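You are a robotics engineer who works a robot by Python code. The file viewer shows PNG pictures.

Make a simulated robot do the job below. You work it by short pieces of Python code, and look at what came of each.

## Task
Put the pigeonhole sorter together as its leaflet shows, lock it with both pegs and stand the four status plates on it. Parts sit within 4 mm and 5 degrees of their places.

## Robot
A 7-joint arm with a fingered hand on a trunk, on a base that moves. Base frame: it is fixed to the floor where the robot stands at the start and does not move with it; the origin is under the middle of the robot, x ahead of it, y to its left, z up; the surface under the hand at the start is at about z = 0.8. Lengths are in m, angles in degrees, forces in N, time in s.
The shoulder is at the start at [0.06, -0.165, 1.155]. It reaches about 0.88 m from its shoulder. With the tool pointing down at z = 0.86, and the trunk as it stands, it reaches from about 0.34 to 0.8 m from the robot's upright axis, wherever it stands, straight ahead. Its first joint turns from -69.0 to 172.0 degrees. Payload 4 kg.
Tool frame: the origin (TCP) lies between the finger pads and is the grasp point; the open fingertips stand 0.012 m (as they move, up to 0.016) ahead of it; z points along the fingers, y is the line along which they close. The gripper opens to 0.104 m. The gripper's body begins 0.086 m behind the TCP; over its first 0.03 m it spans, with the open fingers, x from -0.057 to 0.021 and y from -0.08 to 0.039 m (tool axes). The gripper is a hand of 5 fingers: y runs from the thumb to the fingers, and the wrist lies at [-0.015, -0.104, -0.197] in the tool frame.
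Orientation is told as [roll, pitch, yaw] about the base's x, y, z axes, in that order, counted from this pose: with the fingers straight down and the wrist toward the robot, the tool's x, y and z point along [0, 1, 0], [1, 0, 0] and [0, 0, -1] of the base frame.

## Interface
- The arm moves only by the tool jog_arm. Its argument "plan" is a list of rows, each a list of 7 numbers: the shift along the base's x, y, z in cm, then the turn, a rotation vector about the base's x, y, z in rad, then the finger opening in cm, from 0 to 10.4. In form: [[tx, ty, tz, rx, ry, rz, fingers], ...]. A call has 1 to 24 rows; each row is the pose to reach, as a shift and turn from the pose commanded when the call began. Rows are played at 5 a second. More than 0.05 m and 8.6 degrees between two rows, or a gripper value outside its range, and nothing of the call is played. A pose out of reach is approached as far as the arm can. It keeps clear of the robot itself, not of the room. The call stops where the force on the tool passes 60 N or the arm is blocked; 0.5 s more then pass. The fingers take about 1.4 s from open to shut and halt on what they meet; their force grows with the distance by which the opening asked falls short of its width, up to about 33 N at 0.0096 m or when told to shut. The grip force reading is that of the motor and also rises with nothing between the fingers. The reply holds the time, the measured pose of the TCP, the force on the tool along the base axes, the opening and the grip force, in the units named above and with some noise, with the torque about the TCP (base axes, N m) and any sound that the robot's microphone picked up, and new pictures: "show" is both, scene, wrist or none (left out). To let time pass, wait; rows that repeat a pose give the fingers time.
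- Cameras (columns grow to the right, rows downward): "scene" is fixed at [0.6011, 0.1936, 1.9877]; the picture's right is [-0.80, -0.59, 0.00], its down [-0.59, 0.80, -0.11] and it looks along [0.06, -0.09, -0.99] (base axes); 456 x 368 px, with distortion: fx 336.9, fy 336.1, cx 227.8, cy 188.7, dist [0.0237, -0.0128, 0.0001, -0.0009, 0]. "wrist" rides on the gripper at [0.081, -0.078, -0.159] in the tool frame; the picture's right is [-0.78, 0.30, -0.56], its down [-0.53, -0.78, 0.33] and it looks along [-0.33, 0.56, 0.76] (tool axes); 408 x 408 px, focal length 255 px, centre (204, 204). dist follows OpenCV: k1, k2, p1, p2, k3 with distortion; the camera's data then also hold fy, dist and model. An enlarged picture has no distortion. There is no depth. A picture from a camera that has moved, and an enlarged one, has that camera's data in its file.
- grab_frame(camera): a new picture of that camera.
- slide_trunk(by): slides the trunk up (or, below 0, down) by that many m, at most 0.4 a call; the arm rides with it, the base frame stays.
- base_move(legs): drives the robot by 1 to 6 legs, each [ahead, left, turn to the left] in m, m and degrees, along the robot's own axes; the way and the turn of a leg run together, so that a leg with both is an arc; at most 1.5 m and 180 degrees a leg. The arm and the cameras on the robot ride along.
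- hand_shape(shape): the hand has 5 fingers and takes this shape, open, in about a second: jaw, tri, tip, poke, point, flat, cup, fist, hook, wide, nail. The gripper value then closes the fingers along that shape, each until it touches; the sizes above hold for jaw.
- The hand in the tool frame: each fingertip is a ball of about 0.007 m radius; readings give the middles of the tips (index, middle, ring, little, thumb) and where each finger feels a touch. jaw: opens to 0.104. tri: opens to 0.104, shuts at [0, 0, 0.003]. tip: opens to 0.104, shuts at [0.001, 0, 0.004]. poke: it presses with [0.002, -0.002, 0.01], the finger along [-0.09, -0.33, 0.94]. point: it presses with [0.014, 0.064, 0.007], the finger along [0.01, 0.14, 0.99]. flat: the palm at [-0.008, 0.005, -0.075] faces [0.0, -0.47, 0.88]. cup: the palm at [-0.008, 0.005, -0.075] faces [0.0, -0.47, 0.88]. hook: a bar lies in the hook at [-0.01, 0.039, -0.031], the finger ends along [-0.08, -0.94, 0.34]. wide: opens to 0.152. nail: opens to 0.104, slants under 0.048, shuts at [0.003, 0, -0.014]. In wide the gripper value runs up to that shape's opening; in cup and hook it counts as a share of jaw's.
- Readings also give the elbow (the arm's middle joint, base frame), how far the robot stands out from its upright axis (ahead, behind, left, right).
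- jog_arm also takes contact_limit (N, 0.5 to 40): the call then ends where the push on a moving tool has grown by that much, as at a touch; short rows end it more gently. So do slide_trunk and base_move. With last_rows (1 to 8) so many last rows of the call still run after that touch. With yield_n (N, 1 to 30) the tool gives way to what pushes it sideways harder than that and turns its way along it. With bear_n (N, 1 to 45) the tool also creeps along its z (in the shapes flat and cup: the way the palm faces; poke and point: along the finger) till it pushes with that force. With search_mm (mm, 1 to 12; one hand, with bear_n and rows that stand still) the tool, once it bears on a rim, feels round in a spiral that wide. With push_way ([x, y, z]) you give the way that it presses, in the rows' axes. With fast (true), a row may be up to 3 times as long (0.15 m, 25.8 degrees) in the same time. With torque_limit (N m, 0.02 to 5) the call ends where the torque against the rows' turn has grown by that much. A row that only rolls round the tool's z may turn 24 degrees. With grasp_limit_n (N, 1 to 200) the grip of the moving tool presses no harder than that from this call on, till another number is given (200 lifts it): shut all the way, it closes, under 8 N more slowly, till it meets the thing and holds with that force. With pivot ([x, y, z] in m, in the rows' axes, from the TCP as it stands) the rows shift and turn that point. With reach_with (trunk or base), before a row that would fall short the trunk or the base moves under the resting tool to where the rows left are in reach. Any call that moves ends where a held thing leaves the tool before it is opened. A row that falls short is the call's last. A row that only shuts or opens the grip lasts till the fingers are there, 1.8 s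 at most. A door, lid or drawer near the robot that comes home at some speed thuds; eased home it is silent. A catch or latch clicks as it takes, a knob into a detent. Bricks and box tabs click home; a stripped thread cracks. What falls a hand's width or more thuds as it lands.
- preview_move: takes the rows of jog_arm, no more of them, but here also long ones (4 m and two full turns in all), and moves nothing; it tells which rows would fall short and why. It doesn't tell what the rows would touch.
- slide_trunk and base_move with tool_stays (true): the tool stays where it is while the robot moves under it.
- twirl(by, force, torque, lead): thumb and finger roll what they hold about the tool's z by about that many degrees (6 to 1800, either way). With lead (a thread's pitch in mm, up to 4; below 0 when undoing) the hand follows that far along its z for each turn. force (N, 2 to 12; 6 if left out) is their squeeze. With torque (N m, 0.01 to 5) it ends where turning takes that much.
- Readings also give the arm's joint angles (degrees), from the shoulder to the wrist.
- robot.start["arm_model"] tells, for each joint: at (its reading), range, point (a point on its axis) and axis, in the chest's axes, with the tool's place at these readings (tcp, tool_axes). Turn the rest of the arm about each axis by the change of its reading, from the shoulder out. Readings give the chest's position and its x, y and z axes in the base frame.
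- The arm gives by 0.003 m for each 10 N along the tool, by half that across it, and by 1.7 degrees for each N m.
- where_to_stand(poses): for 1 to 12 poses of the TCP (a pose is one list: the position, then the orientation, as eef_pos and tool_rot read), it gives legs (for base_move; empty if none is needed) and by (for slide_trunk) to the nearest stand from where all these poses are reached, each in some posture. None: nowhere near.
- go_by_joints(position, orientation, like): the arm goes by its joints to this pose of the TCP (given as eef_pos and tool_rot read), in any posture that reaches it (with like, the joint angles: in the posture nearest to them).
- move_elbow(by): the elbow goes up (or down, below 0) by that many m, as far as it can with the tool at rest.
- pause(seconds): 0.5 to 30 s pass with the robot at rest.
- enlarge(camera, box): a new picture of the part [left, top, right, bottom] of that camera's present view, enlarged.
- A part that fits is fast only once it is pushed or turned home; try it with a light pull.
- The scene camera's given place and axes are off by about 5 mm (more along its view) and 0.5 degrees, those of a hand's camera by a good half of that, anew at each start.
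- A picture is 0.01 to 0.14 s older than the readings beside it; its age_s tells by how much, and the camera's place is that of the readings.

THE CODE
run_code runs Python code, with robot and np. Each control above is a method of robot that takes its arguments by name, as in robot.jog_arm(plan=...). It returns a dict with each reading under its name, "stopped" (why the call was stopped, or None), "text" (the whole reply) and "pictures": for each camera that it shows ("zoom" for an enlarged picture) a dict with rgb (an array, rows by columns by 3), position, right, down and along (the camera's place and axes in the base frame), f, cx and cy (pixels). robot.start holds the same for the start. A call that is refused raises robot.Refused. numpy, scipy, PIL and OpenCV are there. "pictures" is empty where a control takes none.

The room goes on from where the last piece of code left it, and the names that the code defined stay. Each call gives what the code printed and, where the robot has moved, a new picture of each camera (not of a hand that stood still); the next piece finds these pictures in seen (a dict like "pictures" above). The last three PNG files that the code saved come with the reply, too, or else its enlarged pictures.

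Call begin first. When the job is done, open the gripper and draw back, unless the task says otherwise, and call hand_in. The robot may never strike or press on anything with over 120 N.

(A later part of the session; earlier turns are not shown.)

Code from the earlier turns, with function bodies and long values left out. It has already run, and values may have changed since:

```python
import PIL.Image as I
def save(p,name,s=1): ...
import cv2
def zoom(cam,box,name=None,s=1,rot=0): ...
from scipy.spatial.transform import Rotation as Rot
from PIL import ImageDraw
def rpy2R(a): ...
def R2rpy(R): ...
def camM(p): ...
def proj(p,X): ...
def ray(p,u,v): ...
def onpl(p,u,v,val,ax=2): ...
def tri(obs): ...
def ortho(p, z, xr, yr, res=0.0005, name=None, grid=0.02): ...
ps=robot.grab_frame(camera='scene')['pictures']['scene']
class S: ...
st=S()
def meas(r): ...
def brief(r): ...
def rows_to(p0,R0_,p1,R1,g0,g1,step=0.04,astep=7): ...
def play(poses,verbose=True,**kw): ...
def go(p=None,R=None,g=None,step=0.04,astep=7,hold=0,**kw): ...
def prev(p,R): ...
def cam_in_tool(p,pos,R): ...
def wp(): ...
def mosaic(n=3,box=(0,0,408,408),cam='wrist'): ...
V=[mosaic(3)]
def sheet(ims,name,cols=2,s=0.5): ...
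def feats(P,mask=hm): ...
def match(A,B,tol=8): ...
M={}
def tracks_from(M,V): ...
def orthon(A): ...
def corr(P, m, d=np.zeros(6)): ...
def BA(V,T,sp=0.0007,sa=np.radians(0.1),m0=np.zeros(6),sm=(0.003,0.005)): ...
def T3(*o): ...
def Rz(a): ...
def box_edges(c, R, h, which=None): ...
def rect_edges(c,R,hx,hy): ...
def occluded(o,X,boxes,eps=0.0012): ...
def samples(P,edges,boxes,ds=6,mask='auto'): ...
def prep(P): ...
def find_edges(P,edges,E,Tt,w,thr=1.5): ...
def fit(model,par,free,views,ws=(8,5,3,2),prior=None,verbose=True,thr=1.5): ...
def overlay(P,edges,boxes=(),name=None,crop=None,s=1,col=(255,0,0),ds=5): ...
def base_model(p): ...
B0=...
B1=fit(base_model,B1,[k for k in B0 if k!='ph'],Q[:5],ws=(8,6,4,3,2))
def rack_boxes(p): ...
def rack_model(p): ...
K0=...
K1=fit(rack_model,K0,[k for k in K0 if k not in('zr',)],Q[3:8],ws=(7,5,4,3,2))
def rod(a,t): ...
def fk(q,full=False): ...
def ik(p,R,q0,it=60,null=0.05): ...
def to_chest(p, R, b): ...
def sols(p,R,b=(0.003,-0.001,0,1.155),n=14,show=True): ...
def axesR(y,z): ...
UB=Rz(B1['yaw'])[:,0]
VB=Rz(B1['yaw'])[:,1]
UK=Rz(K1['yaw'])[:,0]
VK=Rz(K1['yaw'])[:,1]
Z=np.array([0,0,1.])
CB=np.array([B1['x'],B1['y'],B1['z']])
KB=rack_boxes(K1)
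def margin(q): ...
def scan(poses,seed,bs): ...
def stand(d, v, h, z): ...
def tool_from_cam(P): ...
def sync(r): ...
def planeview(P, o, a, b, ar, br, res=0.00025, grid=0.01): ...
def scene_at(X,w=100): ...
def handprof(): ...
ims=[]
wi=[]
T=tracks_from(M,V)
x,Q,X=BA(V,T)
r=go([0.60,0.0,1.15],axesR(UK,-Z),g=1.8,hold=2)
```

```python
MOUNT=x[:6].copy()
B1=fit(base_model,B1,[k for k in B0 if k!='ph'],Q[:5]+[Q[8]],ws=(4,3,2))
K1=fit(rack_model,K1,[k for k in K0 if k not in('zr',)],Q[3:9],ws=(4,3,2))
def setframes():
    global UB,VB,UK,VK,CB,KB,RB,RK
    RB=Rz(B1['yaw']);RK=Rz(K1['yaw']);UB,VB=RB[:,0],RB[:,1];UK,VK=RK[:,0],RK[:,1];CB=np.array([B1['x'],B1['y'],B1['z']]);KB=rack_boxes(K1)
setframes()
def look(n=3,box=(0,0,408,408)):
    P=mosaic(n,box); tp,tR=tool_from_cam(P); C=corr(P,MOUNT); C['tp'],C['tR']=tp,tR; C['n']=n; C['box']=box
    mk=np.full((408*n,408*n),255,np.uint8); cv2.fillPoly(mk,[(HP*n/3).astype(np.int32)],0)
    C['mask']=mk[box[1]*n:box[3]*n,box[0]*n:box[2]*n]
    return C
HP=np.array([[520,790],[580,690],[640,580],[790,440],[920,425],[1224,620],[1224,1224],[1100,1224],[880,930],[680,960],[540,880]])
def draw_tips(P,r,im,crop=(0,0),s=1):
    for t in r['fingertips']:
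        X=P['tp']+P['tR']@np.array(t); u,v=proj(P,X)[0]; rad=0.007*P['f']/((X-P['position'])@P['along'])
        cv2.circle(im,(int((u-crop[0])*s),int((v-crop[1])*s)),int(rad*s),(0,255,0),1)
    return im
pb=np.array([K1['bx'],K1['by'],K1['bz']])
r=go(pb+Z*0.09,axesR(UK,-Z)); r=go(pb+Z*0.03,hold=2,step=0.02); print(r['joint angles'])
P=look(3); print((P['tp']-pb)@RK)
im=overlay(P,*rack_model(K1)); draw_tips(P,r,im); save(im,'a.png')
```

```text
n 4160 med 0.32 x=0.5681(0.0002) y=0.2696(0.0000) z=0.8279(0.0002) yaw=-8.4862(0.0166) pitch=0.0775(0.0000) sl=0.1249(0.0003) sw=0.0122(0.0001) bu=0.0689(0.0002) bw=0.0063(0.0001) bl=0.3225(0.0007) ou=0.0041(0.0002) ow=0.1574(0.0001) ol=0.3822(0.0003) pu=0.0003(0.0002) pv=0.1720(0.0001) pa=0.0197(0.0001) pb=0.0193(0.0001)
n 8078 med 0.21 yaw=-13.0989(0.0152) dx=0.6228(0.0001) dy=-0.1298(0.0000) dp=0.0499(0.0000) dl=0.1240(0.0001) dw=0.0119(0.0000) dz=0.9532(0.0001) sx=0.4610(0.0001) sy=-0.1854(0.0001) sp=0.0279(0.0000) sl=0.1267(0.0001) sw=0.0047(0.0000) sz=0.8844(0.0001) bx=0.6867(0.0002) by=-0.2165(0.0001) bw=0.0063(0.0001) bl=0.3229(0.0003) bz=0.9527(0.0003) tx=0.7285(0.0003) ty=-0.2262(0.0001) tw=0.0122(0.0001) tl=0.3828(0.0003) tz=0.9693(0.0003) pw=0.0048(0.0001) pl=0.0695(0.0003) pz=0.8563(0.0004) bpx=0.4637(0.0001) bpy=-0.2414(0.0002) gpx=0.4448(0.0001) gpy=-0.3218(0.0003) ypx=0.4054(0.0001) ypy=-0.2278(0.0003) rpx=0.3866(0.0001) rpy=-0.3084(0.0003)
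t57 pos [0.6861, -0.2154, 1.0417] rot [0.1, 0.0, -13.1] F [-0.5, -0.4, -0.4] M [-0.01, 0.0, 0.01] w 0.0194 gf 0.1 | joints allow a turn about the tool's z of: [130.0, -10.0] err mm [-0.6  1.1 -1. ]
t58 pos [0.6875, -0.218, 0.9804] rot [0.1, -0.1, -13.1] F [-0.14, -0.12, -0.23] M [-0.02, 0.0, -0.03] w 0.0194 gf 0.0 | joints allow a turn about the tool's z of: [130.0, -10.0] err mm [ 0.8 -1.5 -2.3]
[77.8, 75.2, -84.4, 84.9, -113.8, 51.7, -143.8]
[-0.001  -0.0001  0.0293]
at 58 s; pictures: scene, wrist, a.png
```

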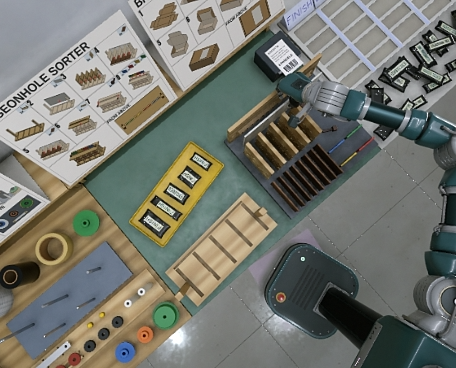

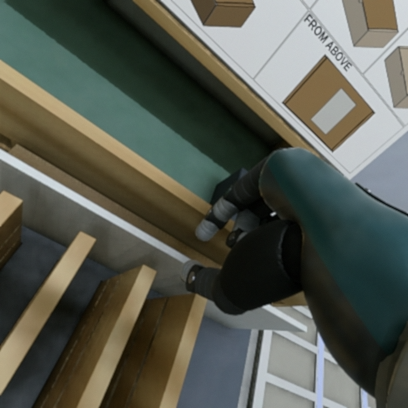

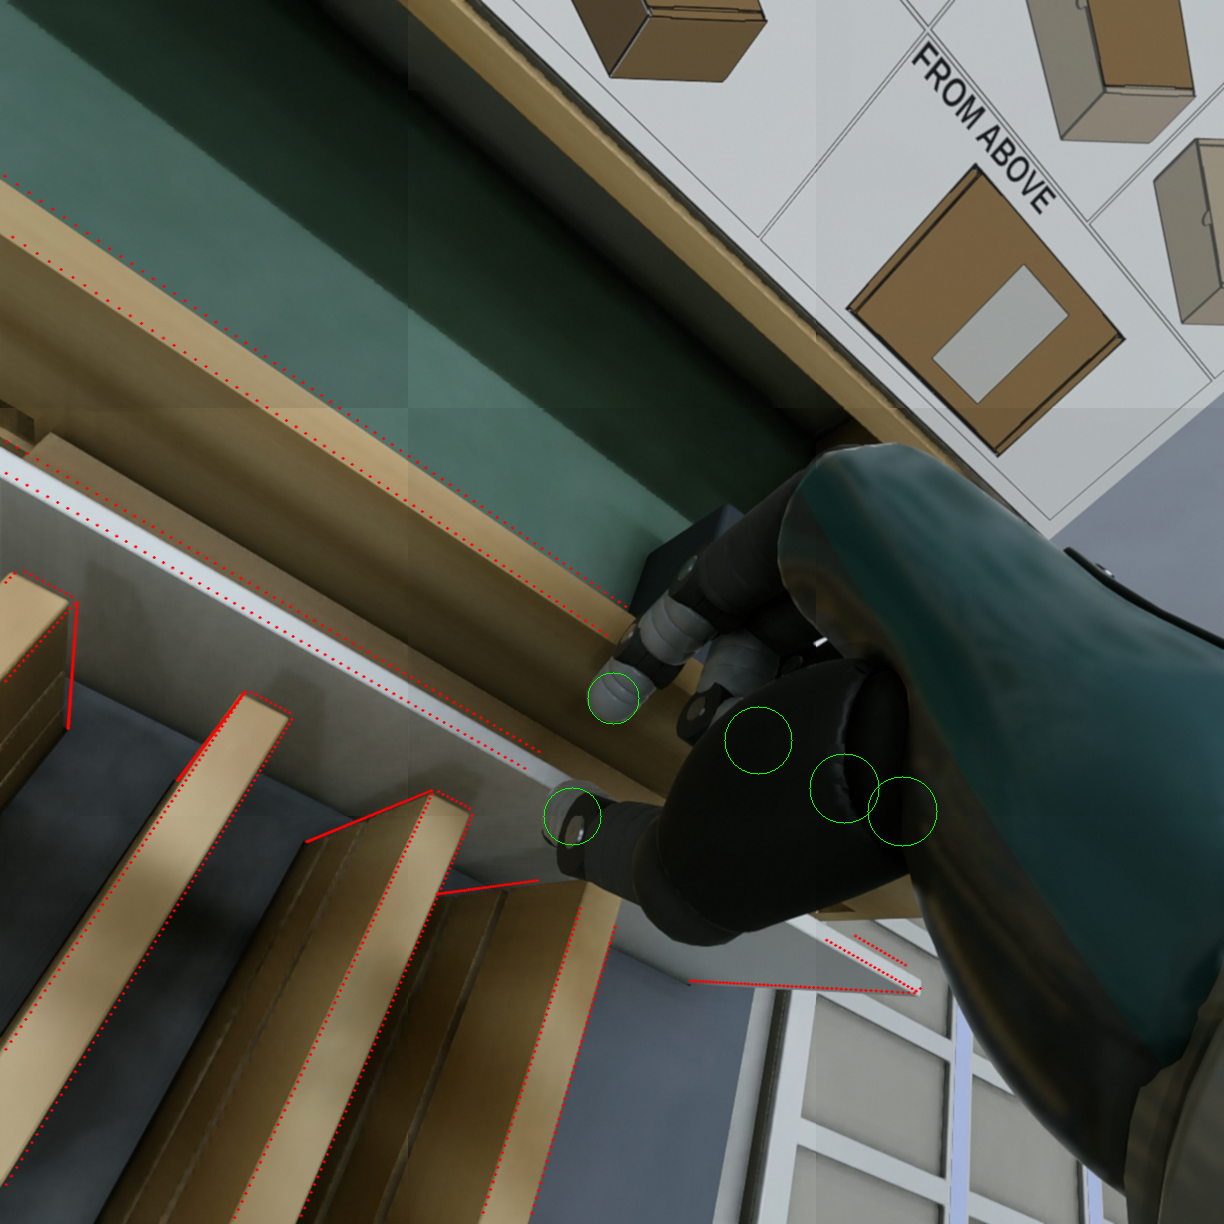

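```python
def camfit(P,edges,boxes=(),ws=(10,6,4,2),sp=0.0015,sa=0.15,verbose=True):
    o=np.array(P['position'])
    def mod(p):
        R=Rot.from_rotvec(np.radians([p['a'],p['b'],p['c']])).as_matrix(); t=np.array([p['x'],p['y'],p['z']])
        f=lambda X:R@(X-o)+o+t
        return [(f(A),f(B),R@n1,R@n2) for A,B,n1,n2 in edges],[(f(c),R@Rb,h) for c,Rb,h in boxes]
    p=fit(mod,dict(x=0.,y=0.,z=0.,a=0.,b=0.,c=0.),list('xyzabc'),[P],ws=ws,prior=dict(x=sp,y=sp,z=sp,a=sa,b=sa,c=sa),verbose=verbose)
    R=Rot.from_rotvec(np.radians([p['a'],p['b'],p['c']])).as_matrix(); t=np.array([p['x'],p['y'],p['z']])
    g=lambda X:R.T@(X-o-t)+o
    C=dict(P); C['position']=g(o)
    for k in ('right','down','along'): C[k]=R.T@P[k]
    C['tp']=g(P['tp']); C['tR']=R.T@P['tR']; return C
C=camfit(P,*rack_model(K1)); d=(C['tp']-pb)@RK; print(d)
def mv(d=(0,0,0),rot=None,g=None,**kw):
    R=st.R if rot is None else Rot.from_rotvec(np.radians(rot)).as_matrix()@st.R
    return go(st.p+np.array(d),R,g,**kw)
r=mv(RK@(np.array([-0.0015,0,0.016])-d),hold=1)
r=mv(-Z*0.020,step=0.005,contact_limit=3,hold=2)
P=look(3); C=camfit(P,*rack_model(K1)); print((C['tp']-pb)@RK); save(overlay(C,*rack_model(K1)),'a.png'); print(r['text'])
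```

```text
n 915 med 0.23 x=-0.0011(0.0003) y=0.0009(0.0001) z=0.0006(0.0001) a=0.0198(0.0401) b=0.1104(0.0698) c=0.0231(0.0218)
[ 0.0005 -0.0008  0.0289]
t58 pos [0.6857, -0.2167, 0.969] rot [0.1, -0.1, -13.1] F [-0.8, 0.3, -0.6] M [0.03, 0.0, -0.01] w 0.0194 gf 0.0 | joints allow a turn about the tool's z of: [130.0, -10.0] err mm [ 0.8 -1.4 -0.8]
t60 pos [0.6864, -0.2155, 0.9477] rot [0.1, -0.1, -13.1] F [-0.05, -0.3, 0.08] M [0.0, -0.01, -0.04] w 0.0194 gf 0.1 | joints allow a turn about the tool's z of: [130.0, -10.0] err mm [ 1.5 -0.2 -2.1]
n 861 med 0.23 x=0.0009(0.0002) y=-0.0009(0.0001) z=-0.0008(0.0001) a=0.1064(0.0364) b=0.0284(0.0624) c=0.1063(0.0246)
[-0.0016  0.0003 -0.0041]
t: 59.8
eef_pos: [0.6864, -0.2155, 0.9477]
tool_rot: [0.1, -0.1, -13.1]
wrist_force: [0.5, 0.9, 0.0]
mean force: [-0.05, -0.3, 0.08]
moment: [0.0, -0.01, -0.04]
grip_width: 0.0194
grip_force: 0.1
shape: tip
fingertips: [[-0.0002, 0.016, 0.0035], [-0.0088, -0.0037, -0.0469], [-0.0254, -0.0074, -0.0551], [-0.0359, -0.0079, -0.0604], [0.0006, -0.0176, 0.0021]]
joint angles: [74.3, 74.4, -85.6, 84.1, -115.9, 47.5, -141.4]
elbow: [0.2721, -0.2633, 1.2103]
joints allow a turn about the tool's z of: [130.0, -10.0]
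trunk travel left (down, up): [-0.734, 0.176]
robot x, y, heading: [0.0603, 0.208, 5.0]
stands out: [0.63, 0.24, 0.24, 0.551]
chest position: [0.0643, 0.2032, 1.2393]
chest axes: [[0.9962, 0.087, -0.0021], [-0.0869, 0.9962, 0.0041], [0.0024, -0.0039, 1.0]]
at 60 s; pictures: scene, wrist, a.png
```

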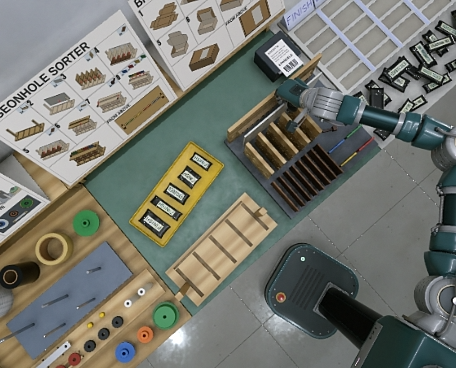

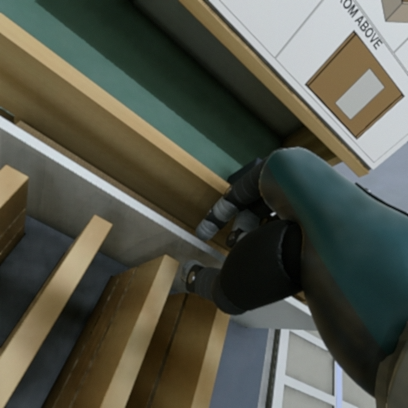

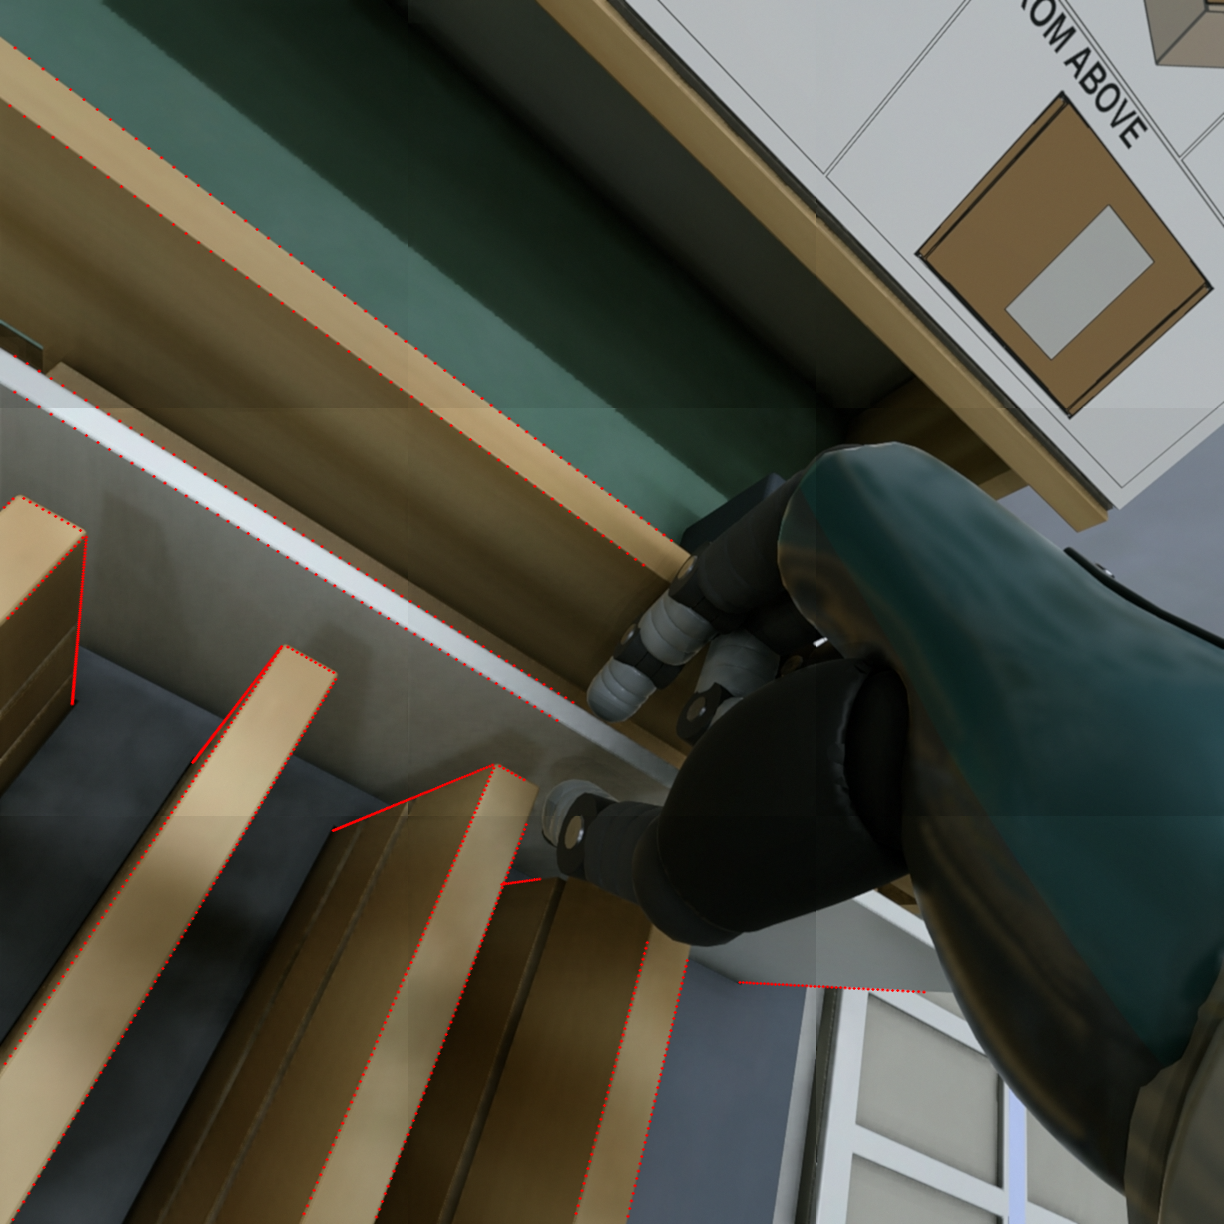

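```python
def tips(r): return [t for t in r['fingertips']]
r=mv(g=1.0,hold=1)
r=mv(UK*0.001,g=0,hold=4,grasp_limit_n=25); print(r['text'])
r=mv(Z*0.02,step=0.004,hold=2,contact_limit=10); print(r['text'])
P=look(3); save(P,'a.png')
```

```text
t61 pos [0.6864, -0.2155, 0.9479] rot [0.1, -0.1, -13.1] F [0.05, -0.11, 0.0] M [0.0, -0.03, 0.01] w 0.0082 gf 0.0 | joints allow a turn about the tool's z of: [130.0, -10.0] err mm [ 1.5 -0.2 -1.9]
t63 pos [0.6867, -0.2153, 0.9477] rot [0.1, -0.2, -13.2] F [0.27, 0.05, 0.18] M [-0.02, -0.03, -0.06] w 0.0000 gf 24.8 | touch: [[0.001, 0.0035, 0.0041], None, None, None, [-0.0007, -0.0034, 0.0027]] | joints allow a turn about the tool's z of: [130.0, -10.0] err mm [ 0.9  0.2 -2.1]
t: 63.3
eef_pos: [0.6867, -0.2153, 0.9477]
tool_rot: [0.1, -0.2, -13.2]
wrist_force: [0.1, -0.7, 0.8]
mean force: [0.27, 0.05, 0.18]
moment: [-0.02, -0.03, -0.06]
grip_width: 0.0
grip_force: 24.8
shape: tip
fingertips: [[0.0009, 0.0066, 0.0033], [-0.0092, -0.0021, -0.0587], [-0.0253, -0.0052, -0.0647], [-0.0377, -0.0065, -0.0706], [-0.0007, -0.0076, 0.0024]]
touch: [[0.001, 0.0035, 0.0041], -, -, -, [-0.0007, -0.0034, 0.0027]]
joint angles: [74.3, 74.5, -85.5, 84.3, -116.2, 47.5, -141.1]
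elbow: [0.27, -0.2656, 1.2097]
joints allow a turn about the tool's z of: [130.0, -10.0]
trunk travel left (down, up): [-0.734, 0.176]
robot x, y, heading: [0.0603, 0.208, 5.0]
stands out: [0.63, 0.24, 0.24, 0.551]
chest position: [0.0647, 0.203, 1.2392]
chest axes: [[0.9962, 0.087, -0.0024], [-0.087, 0.9962, 0.0043], [0.0027, -0.0041, 1.0]]
t65 pos [0.6867, -0.216, 0.9697] rot [0.1, -0.1, -13.1] F [0.24, 0.12, -1.76] M [0.03, 0.02, 0.01] w 0.0000 gf 24.9 | touch: [[0.0011, 0.0033, 0.0036], None, None, None, [0.0, -0.003, 0.0035]] | joints allow a turn about the tool's z of: [130.0, -10.0] err mm [ 0.9 -0.5 -0.1]
t: 64.9
eef_pos: [0.6867, -0.216, 0.9697]
tool_rot: [0.1, -0.1, -13.1]
wrist_force: [0.3, 1.7, -0.8]
mean force: [0.24, 0.12, -1.76]
moment: [0.03, 0.02, 0.01]
grip_width: 0.0
grip_force: 24.9
shape: tip
fingertips: [[0.0016, 0.0057, 0.0039], [-0.0092, -0.0021, -0.0587], [-0.0246, -0.0047, -0.0664], [-0.0372, -0.0047, -0.0708], [-0.0007, -0.0076, 0.0024]]
touch: [[0.0011, 0.0033, 0.0036], -, -, -, [0.0, -0.003, 0.0035]]
joint angles: [76.1, 75.1, -84.2, 85.4, -115.0, 50.5, -142.4]
elbow: [0.2679, -0.2661, 1.2132]
joints allow a turn about the tool's z of: [130.0, -10.0]
trunk travel left (down, up): [-0.734, 0.176]
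robot x, y, heading: [0.0603, 0.208, 5.0]
stands out: [0.629, 0.24, 0.24, 0.553]
chest position: [0.0646, 0.2031, 1.2392]
chest axes: [[0.9962, 0.0869, -0.0023], [-0.0869, 0.9962, 0.0043], [0.0027, -0.0041, 1.0]]
at 65 s; pictures: scene, wrist, a.png
```

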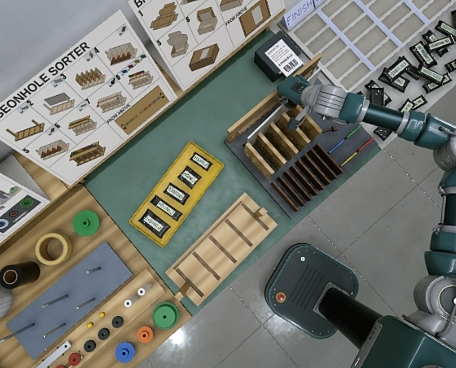

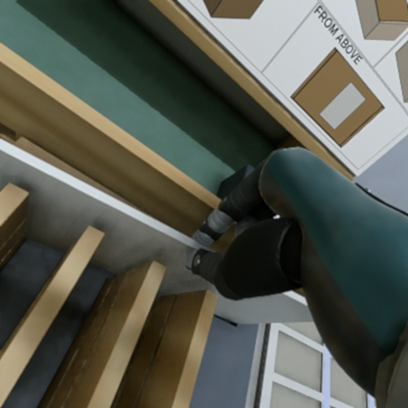

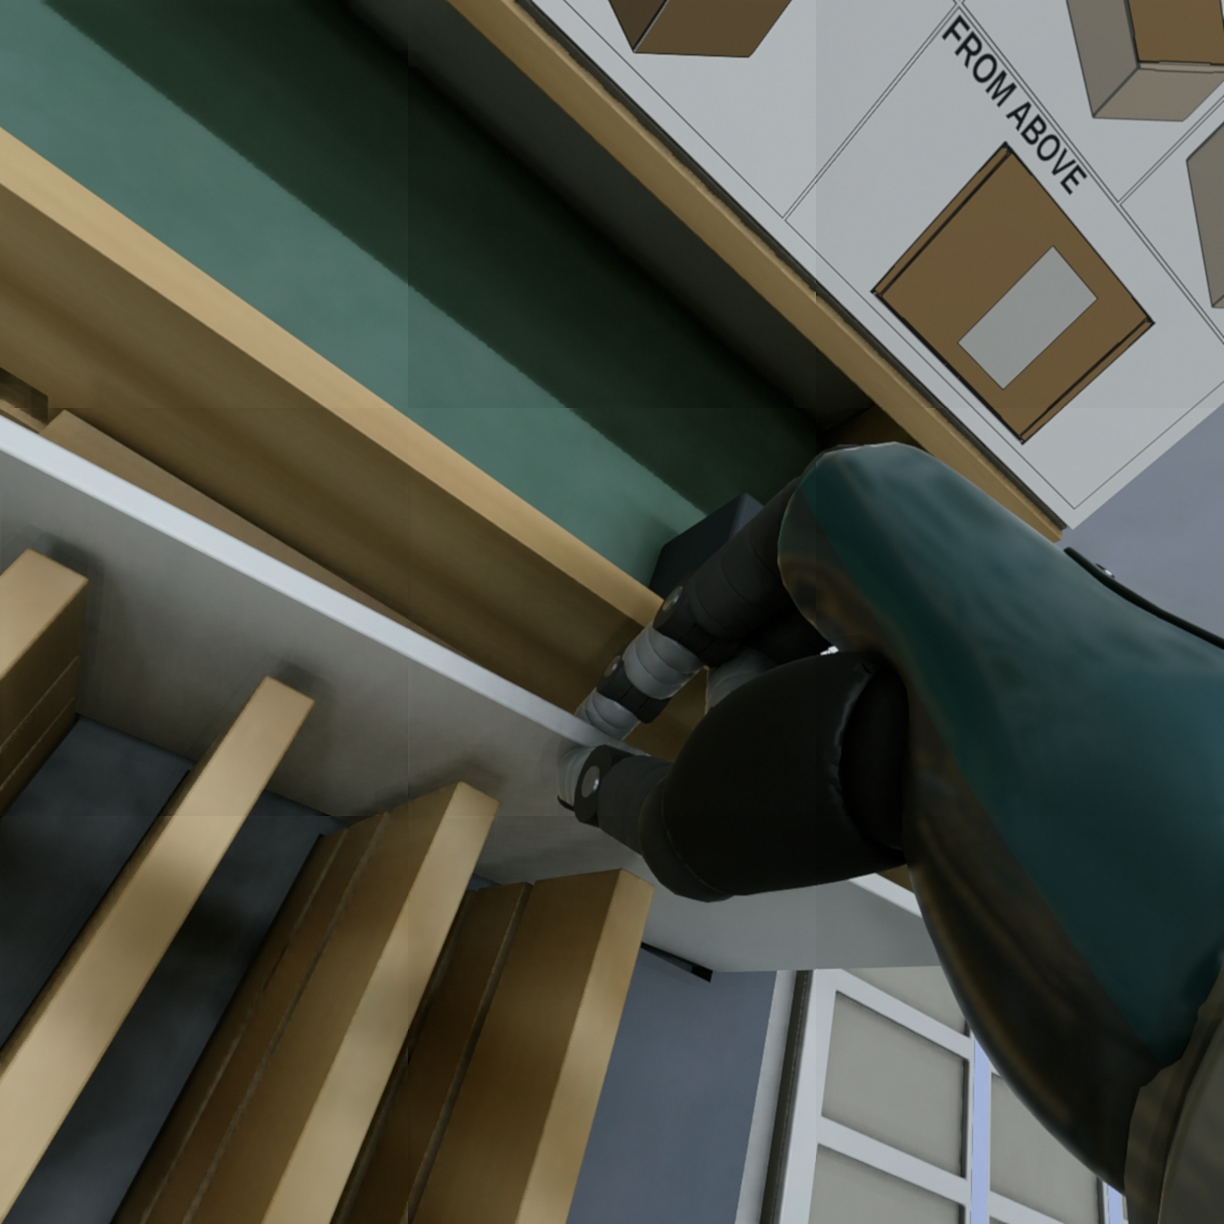

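```python
def pose_from(p,c0,R0_): 
    return c0+np.array([p['x'],p['y'],p['z']]),Rot.from_rotvec(np.radians([p['a'],p['b'],p['c']])).as_matrix()@R0_
def fitbody(views,c0,R0_,geom,others=(),ws=(12,8,5,3,2),prior=None,piv=None,verbose=True,thr=1.5):
    # geom(c,R)->edges,boxes ; rotation about piv
    piv=c0 if piv is None else piv
    def pose(p):
        dR=Rot.from_rotvec(np.radians([p['a'],p['b'],p['c']])).as_matrix()
        return piv+dR@(c0-piv)+np.array([p['x'],p['y'],p['z']]),dR@R0_
    def mod(p):
        e,b=geom(*pose(p)); return e,list(b)+list(others)
    prior=prior or dict(x=0.002,y=0.002,z=0.002,a=3,b=3,c=3)
    p=fit(mod,dict(x=0.,y=0.,z=0.,a=0.,b=0.,c=0.),list('xyzabc'),views,ws=ws,prior=prior,verbose=verbose,thr=thr)
    return pose(p)
def boxgeom(h,which=None): return lambda c,R:(box_edges(c,R,h,which),[(c,R,np.array(h))])
def eul(R,Rref): return np.degrees(Rot.from_matrix(Rref.T@R).as_rotvec()).round(2)
KB2={k:v for k,v in KB.items() if k!='back'}
def boxes_model(bs): 
    e=[]
    for v in bs: e+=box_edges(*v,which=lambda k:k[2]>=0)
    return e,list(bs)
C=camfit(P,*boxes_model([KB[k] for k in ('d1','d2','d3','d4','top')]))
for uv in [(0,414),(0,447),(570,712),(545,722),(920,912)]: print(((onpl(C,*uv,0.9727)-pb)@RK*1000).round(1))
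print(((onpl(C,712,973,0.838)-pb)@RK*1000).round(1))
HB=np.array([0.003,0.1615,0.0675])
c0=np.array([pb[0],pb[1],0.9727-HB[2]]); 
c,R=fitbody([C],c0,Rz(K1['yaw']+6),boxgeom(HB),KB2.values(),piv=C['tp'])
print((c-pb)@RK,eul(R,RK)); overlay(C,*boxgeom(HB)(c,R),name='a.png');
```

```text
n 710 med 0.20 x=0.0011(0.0003) y=-0.0016(0.0002) z=0.0001(0.0001) a=0.0694(0.0445) b=0.0770(0.0823) c=-0.0091(0.0320)
[ -7.8 138.5  20. ]
[-13.2 134.7  20. ]
[ 1.1 14.  20. ]
[-4.6 19.  20. ]
[   5.3 -116.5   20. ]
[  -2.1 -154.1 -114.7]
n 168 med 0.15 x=-0.0013(0.0006) y=0.0001(0.0019) z=0.0002(0.0012) a=-0.8512(0.4095) b=1.3074(0.2081) c=-2.4631(0.1905)
[-0.0026 -0.0015 -0.0473] [-1.07  1.14  3.54]
at 65 s; pictures: a.png
```

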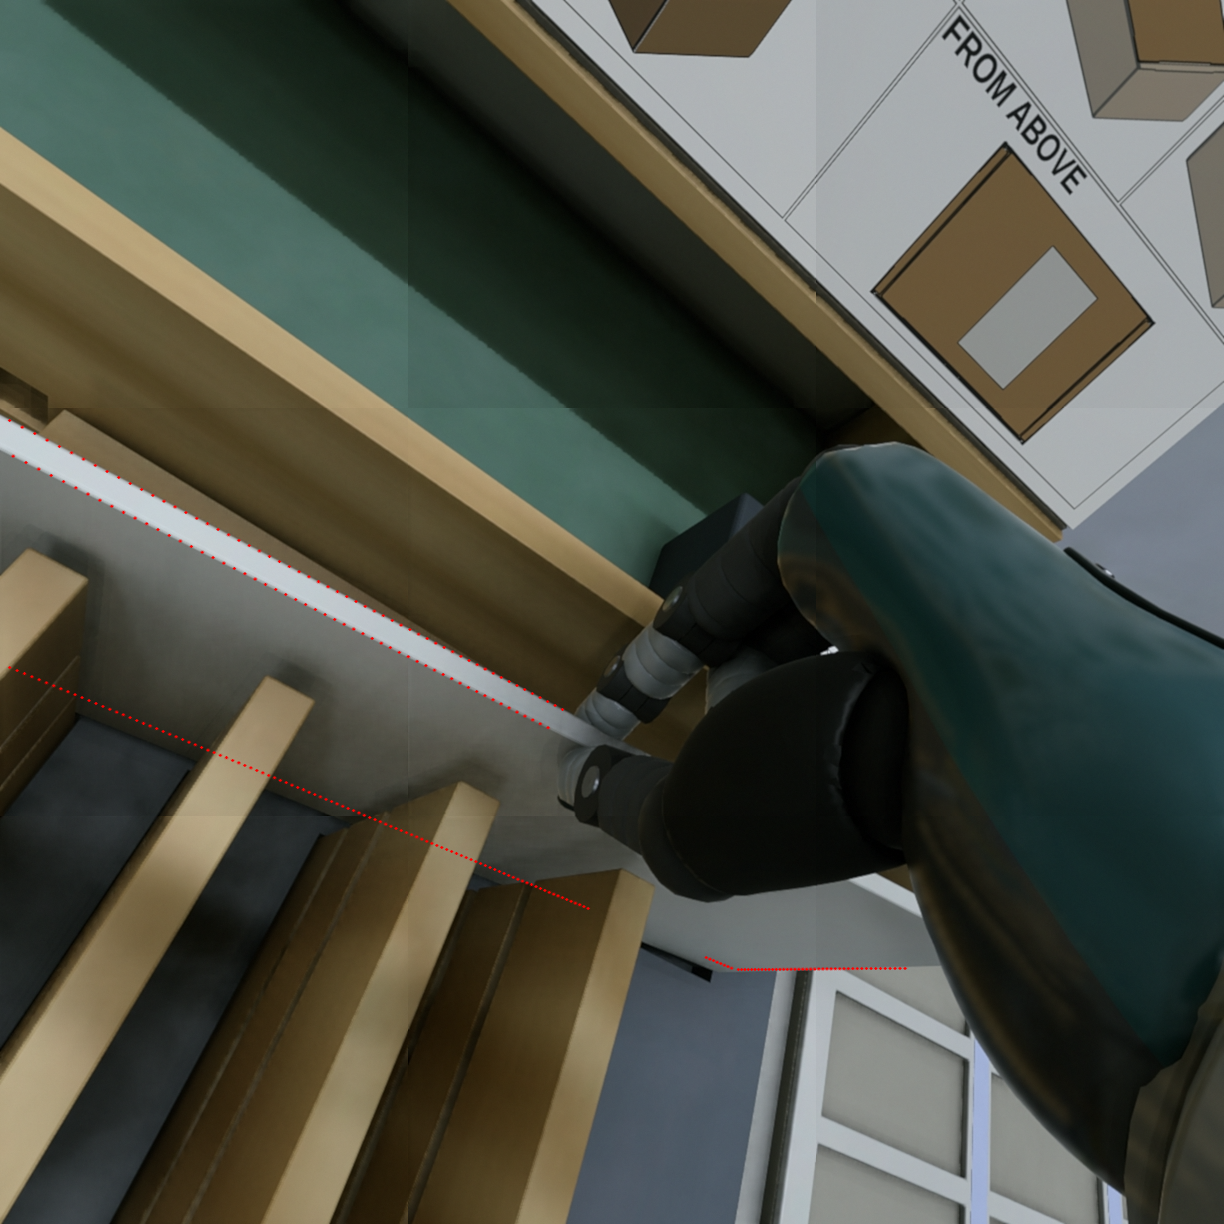

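```python
r=mv(Z*0.004+UK*0.003,rot=[0,0,-3.5],astep=1,hold=1,contact_limit=5)
r=mv(Z*0.07,step=0.01,contact_limit=5,hold=1); P=look(2); save(P,'b.png')
r=mv(Z*0.12,step=0.015,contact_limit=5,hold=2)
P=look(3); save(P,'a.png'); print(r['fingertips'])
```

```text
t66 pos [0.6887, -0.2178, 0.9728] rot [0.0, -0.1, -16.4] F [0.8, -0.8, -1.9] M [0.0, -0.02, 0.01] w 0.0000 gf 25.2 | touch: [[0.0015, 0.0039, 0.0037], None, None, None, [0.0013, -0.0028, 0.0029]] | joints allow a turn about the tool's z of: [120.0, -20.0] err mm [-0.  -1.6 -1. ]
t70 pos [0.6881, -0.2179, 1.0424] rot [0.0, -0.1, -16.4] F [-0.2, 0.0, -2.3] M [0.0, -0.01, 0.03] w 0.0000 gf 25.2 | touch: [[0.0012, 0.0035, 0.0038], None, None, None, [0.0016, -0.0029, 0.0028]] | joints allow a turn about the tool's z of: [130.0, -10.0] err mm [-0.6 -1.7 -1.4]
t76 pos [0.6892, -0.2167, 1.1627] rot [0.0, -0.1, -16.4] F [-0.03, 0.08, -1.41] M [0.0, -0.04, -0.02] w 0.0000 gf 25.0 | touch: [[0.001, 0.003, 0.004], None, None, None, [0.0019, -0.0033, 0.0034]] | joints allow a turn about the tool's z of: [120.0, -10.0] err mm [ 0.5 -0.5 -1.1]
[[0.0002, 0.0058, 0.0033], [-0.0092, -0.0021, -0.0587], [-0.0246, -0.0047, -0.0664], [-0.0372, -0.0047, -0.0708], [0.0007, -0.0076, 0.0032]]
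at 76 s; pictures: scene, wrist, b.png, a.png
```

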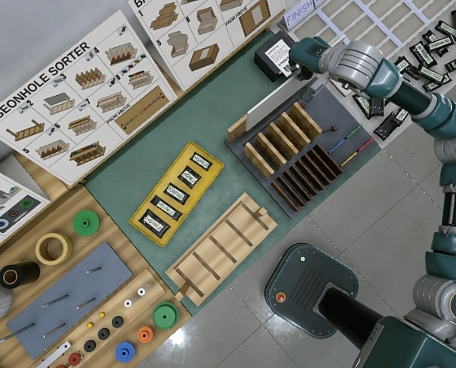

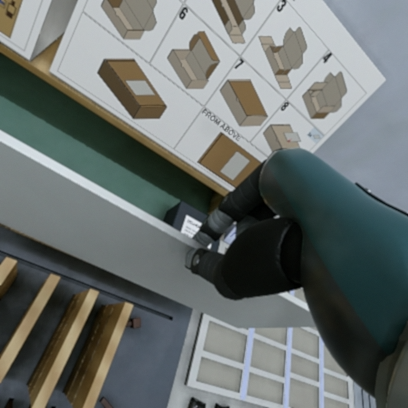

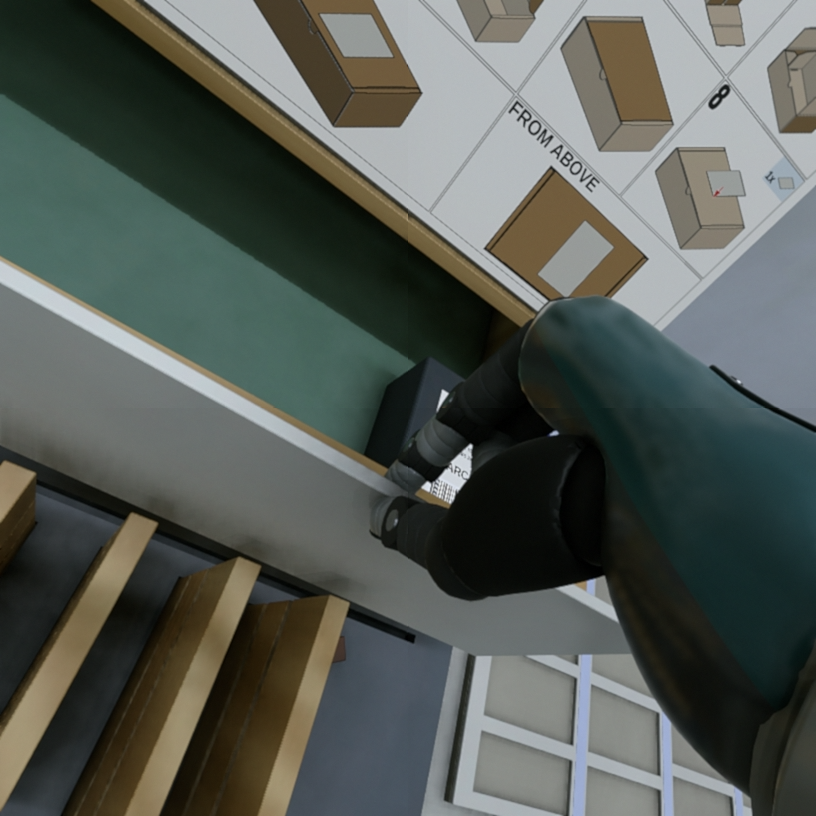

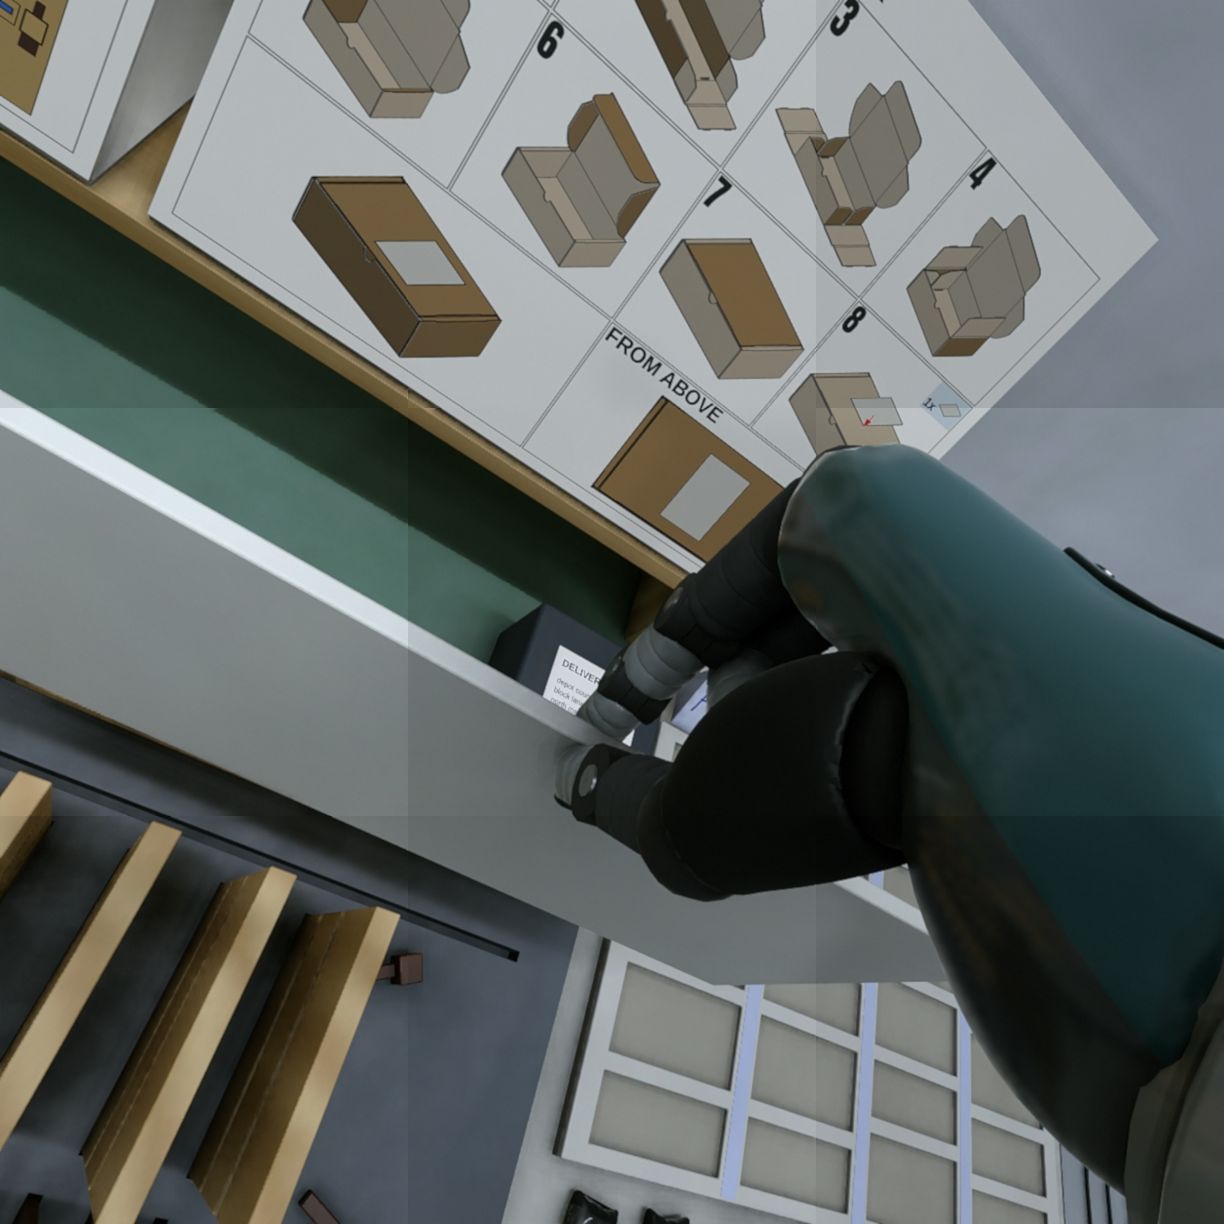

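```python
SC=[zoom('scene',b) for b in ([160,235,240,315],[210,180,290,260],[225,100,305,180],[280,130,370,220])]
o_s=np.array(ps['position'])
def world_edges():
    e1,b1=base_model(B1); e2,b2=boxes_model([v for k,v in KB.items() if k not in ('back','top')]); return e1+e2,b1+b2
WE,WB=world_edges()
def smod(p):
    R=Rot.from_rotvec(np.radians([p['a'],p['b'],p['c']])).as_matrix(); t=np.array([p['x'],p['y'],p['z']]); o=np.array([0.57,0.05,0.85])
    f=lambda X:R@(X-o)+o+t
    return [(f(A),f(B),R@n1,R@n2) for A,B,n1,n2 in WE],[(f(c),R@Rb,h) for c,Rb,h in WB]
p0=dict(x=0.,y=0.,z=0.,a=0.,b=0.,c=0.)
sheet([overlay(s,*smod(p0)) for s in SC],'a.png',s=1.3)
sp=fit(smod,p0,list('xyzabc'),SC,ws=(14,10,7,5,3,2),prior=dict(x=0.01,y=0.01,z=0.01,a=0.5,b=0.5,c=0.5))
sheet([overlay(s,*smod(sp)) for s in SC],'b.png',s=1.3)
```

```text
n 3137 med 0.20 x=-0.0025(0.0001) y=0.0015(0.0001) z=0.0052(0.0003) a=-0.1225(0.0545) b=-0.0130(0.0573) c=-0.0342(0.0121)
at 76 s; pictures: a.png, b.png
```

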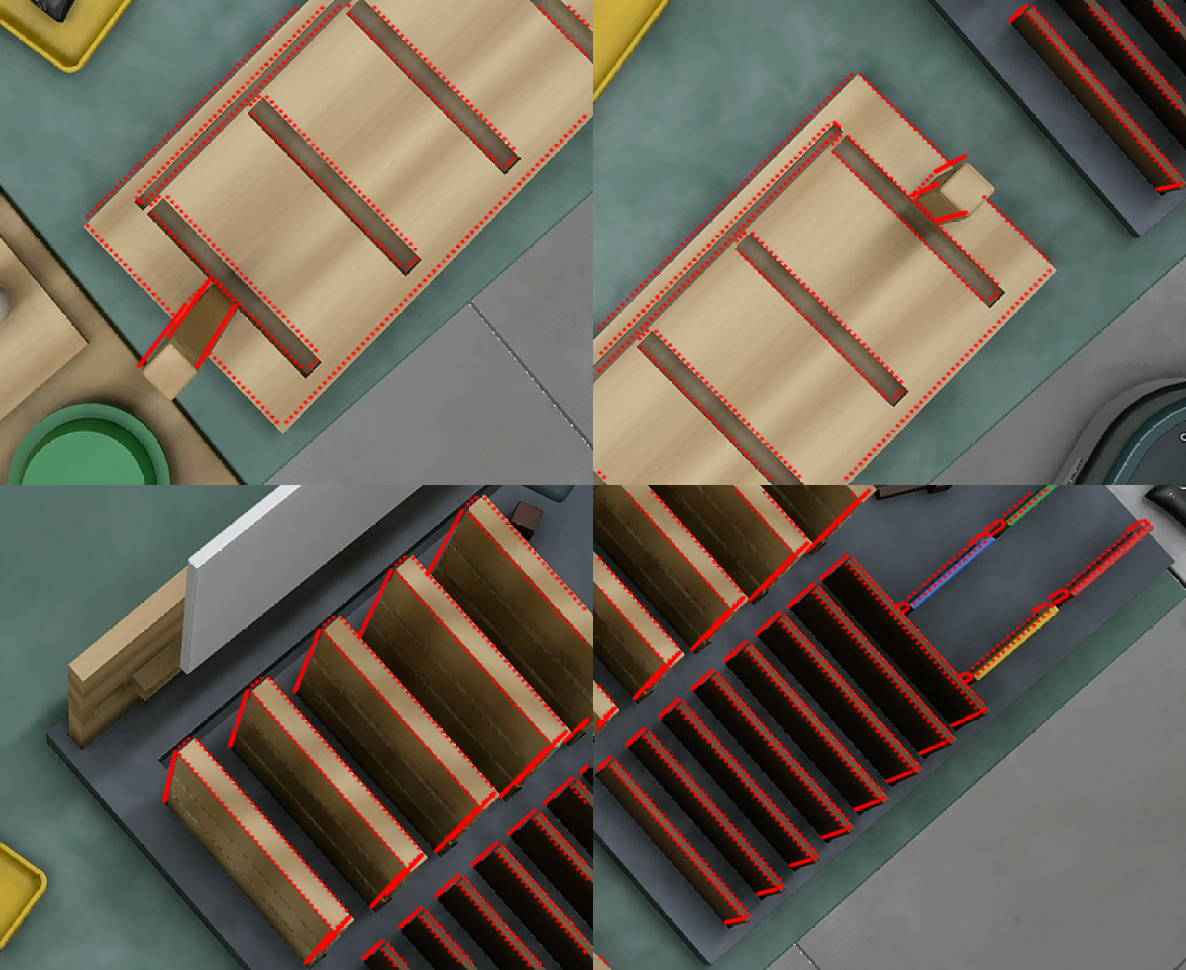

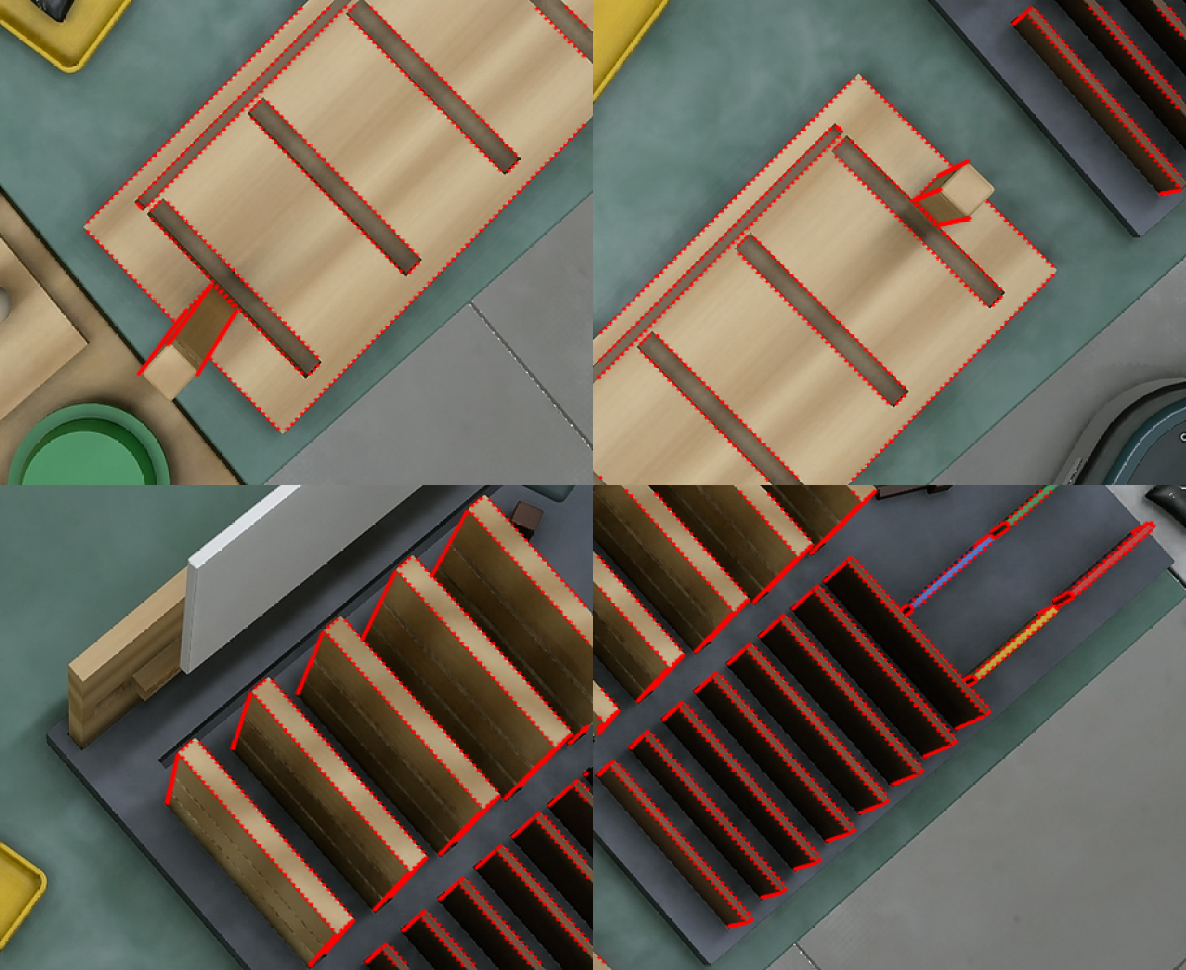

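```python
SR=Rot.from_rotvec(np.radians([sp['a'],sp['b'],sp['c']])).as_matrix(); STt=np.array([sp['x'],sp['y'],sp['z']]); SO=np.array([0.57,0.05,0.85])
def scorr(P):
    C=dict(P); C['position']=SR.T@(np.array(P['position'])-SO-STt)+SO
    for k in ('right','down','along'): C[k]=SR.T@P[k]
    return C
def sview(X,w=90): return scorr(scene_at(np.array(X),w))
SCc=[scorr(s) for s in SC]
B1=fit(base_model,B1,[k for k in B0 if k!='ph'],Q[:5]+[Q[8]]+SCc[:2],ws=(4,3,2)); setframes()
tgt=CB+UB*B1['bu']
r=go([tgt[0],tgt[1],1.165],axesR(Rz(-1.5)@UB,-Z),step=0.02,hold=2); print(r['joint angles'])
r=mv(-Z*0.15,step=0.015,hold=3); print(r['fingertips'])
P=look(3); save(P,'a.png'); 
S1=[sview(st.p+VB*0.12-Z*0.07),sview(st.p-VB*0.12-Z*0.07)]; sheet(S1,'b.png',s=1.5)
```

```text
n 5183 med 0.30 x=0.5681(0.0001) y=0.2696(0.0000) z=0.8276(0.0002) yaw=-8.4740(0.0139) pitch=0.0776(0.0000) sl=0.1253(0.0003) sw=0.0123(0.0001) bu=0.0690(0.0002) bw=0.0064(0.0001) bl=0.3229(0.0007) ou=0.0041(0.0002) ow=0.1575(0.0001) ol=0.3824(0.0002) pu=0.0003(0.0002) pv=0.1720(0.0001) pa=0.0196(0.0001) pb=0.0194(0.0001)
t81 pos [0.6349, 0.2578, 1.164] rot [0.1, 0.3, -9.9] F [-0.26, 0.0, -1.7] M [-0.03, -0.04, -0.02] w 0.0000 gf 25.0 | touch: [[0.0009, 0.0029, 0.0049], None, None, None, [0.0004, -0.0028, 0.0029]] | joints allow a turn about the tool's z of: [110.0, -60.0] err mm [-1.5 -1.6 -1. ]
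[96.6, 23.3, -77.9, 98.4, -119.5, 101.8, -97.0]
t84 pos [0.6377, 0.2582, 1.0149] rot [0.0, -0.3, -9.9] F [0.02, -0.43, -2.14] M [0.0, -0.02, 0.01] w 0.0000 gf 25.1 | touch: [[0.0004, 0.0032, 0.0045], None, None, None, [0.0009, -0.0031, 0.003]] | joints allow a turn about the tool's z of: [290.0, -60.0] err mm [ 1.3 -1.2 -0.1]
[[0.0002, 0.0058, 0.0033], [-0.0092, -0.0021, -0.0587], [-0.0246, -0.0047, -0.0664], [-0.0372, -0.0047, -0.0708], [0.0005, -0.0081, 0.0025]]
at 84 s; pictures: scene, wrist, a.png, b.png
```

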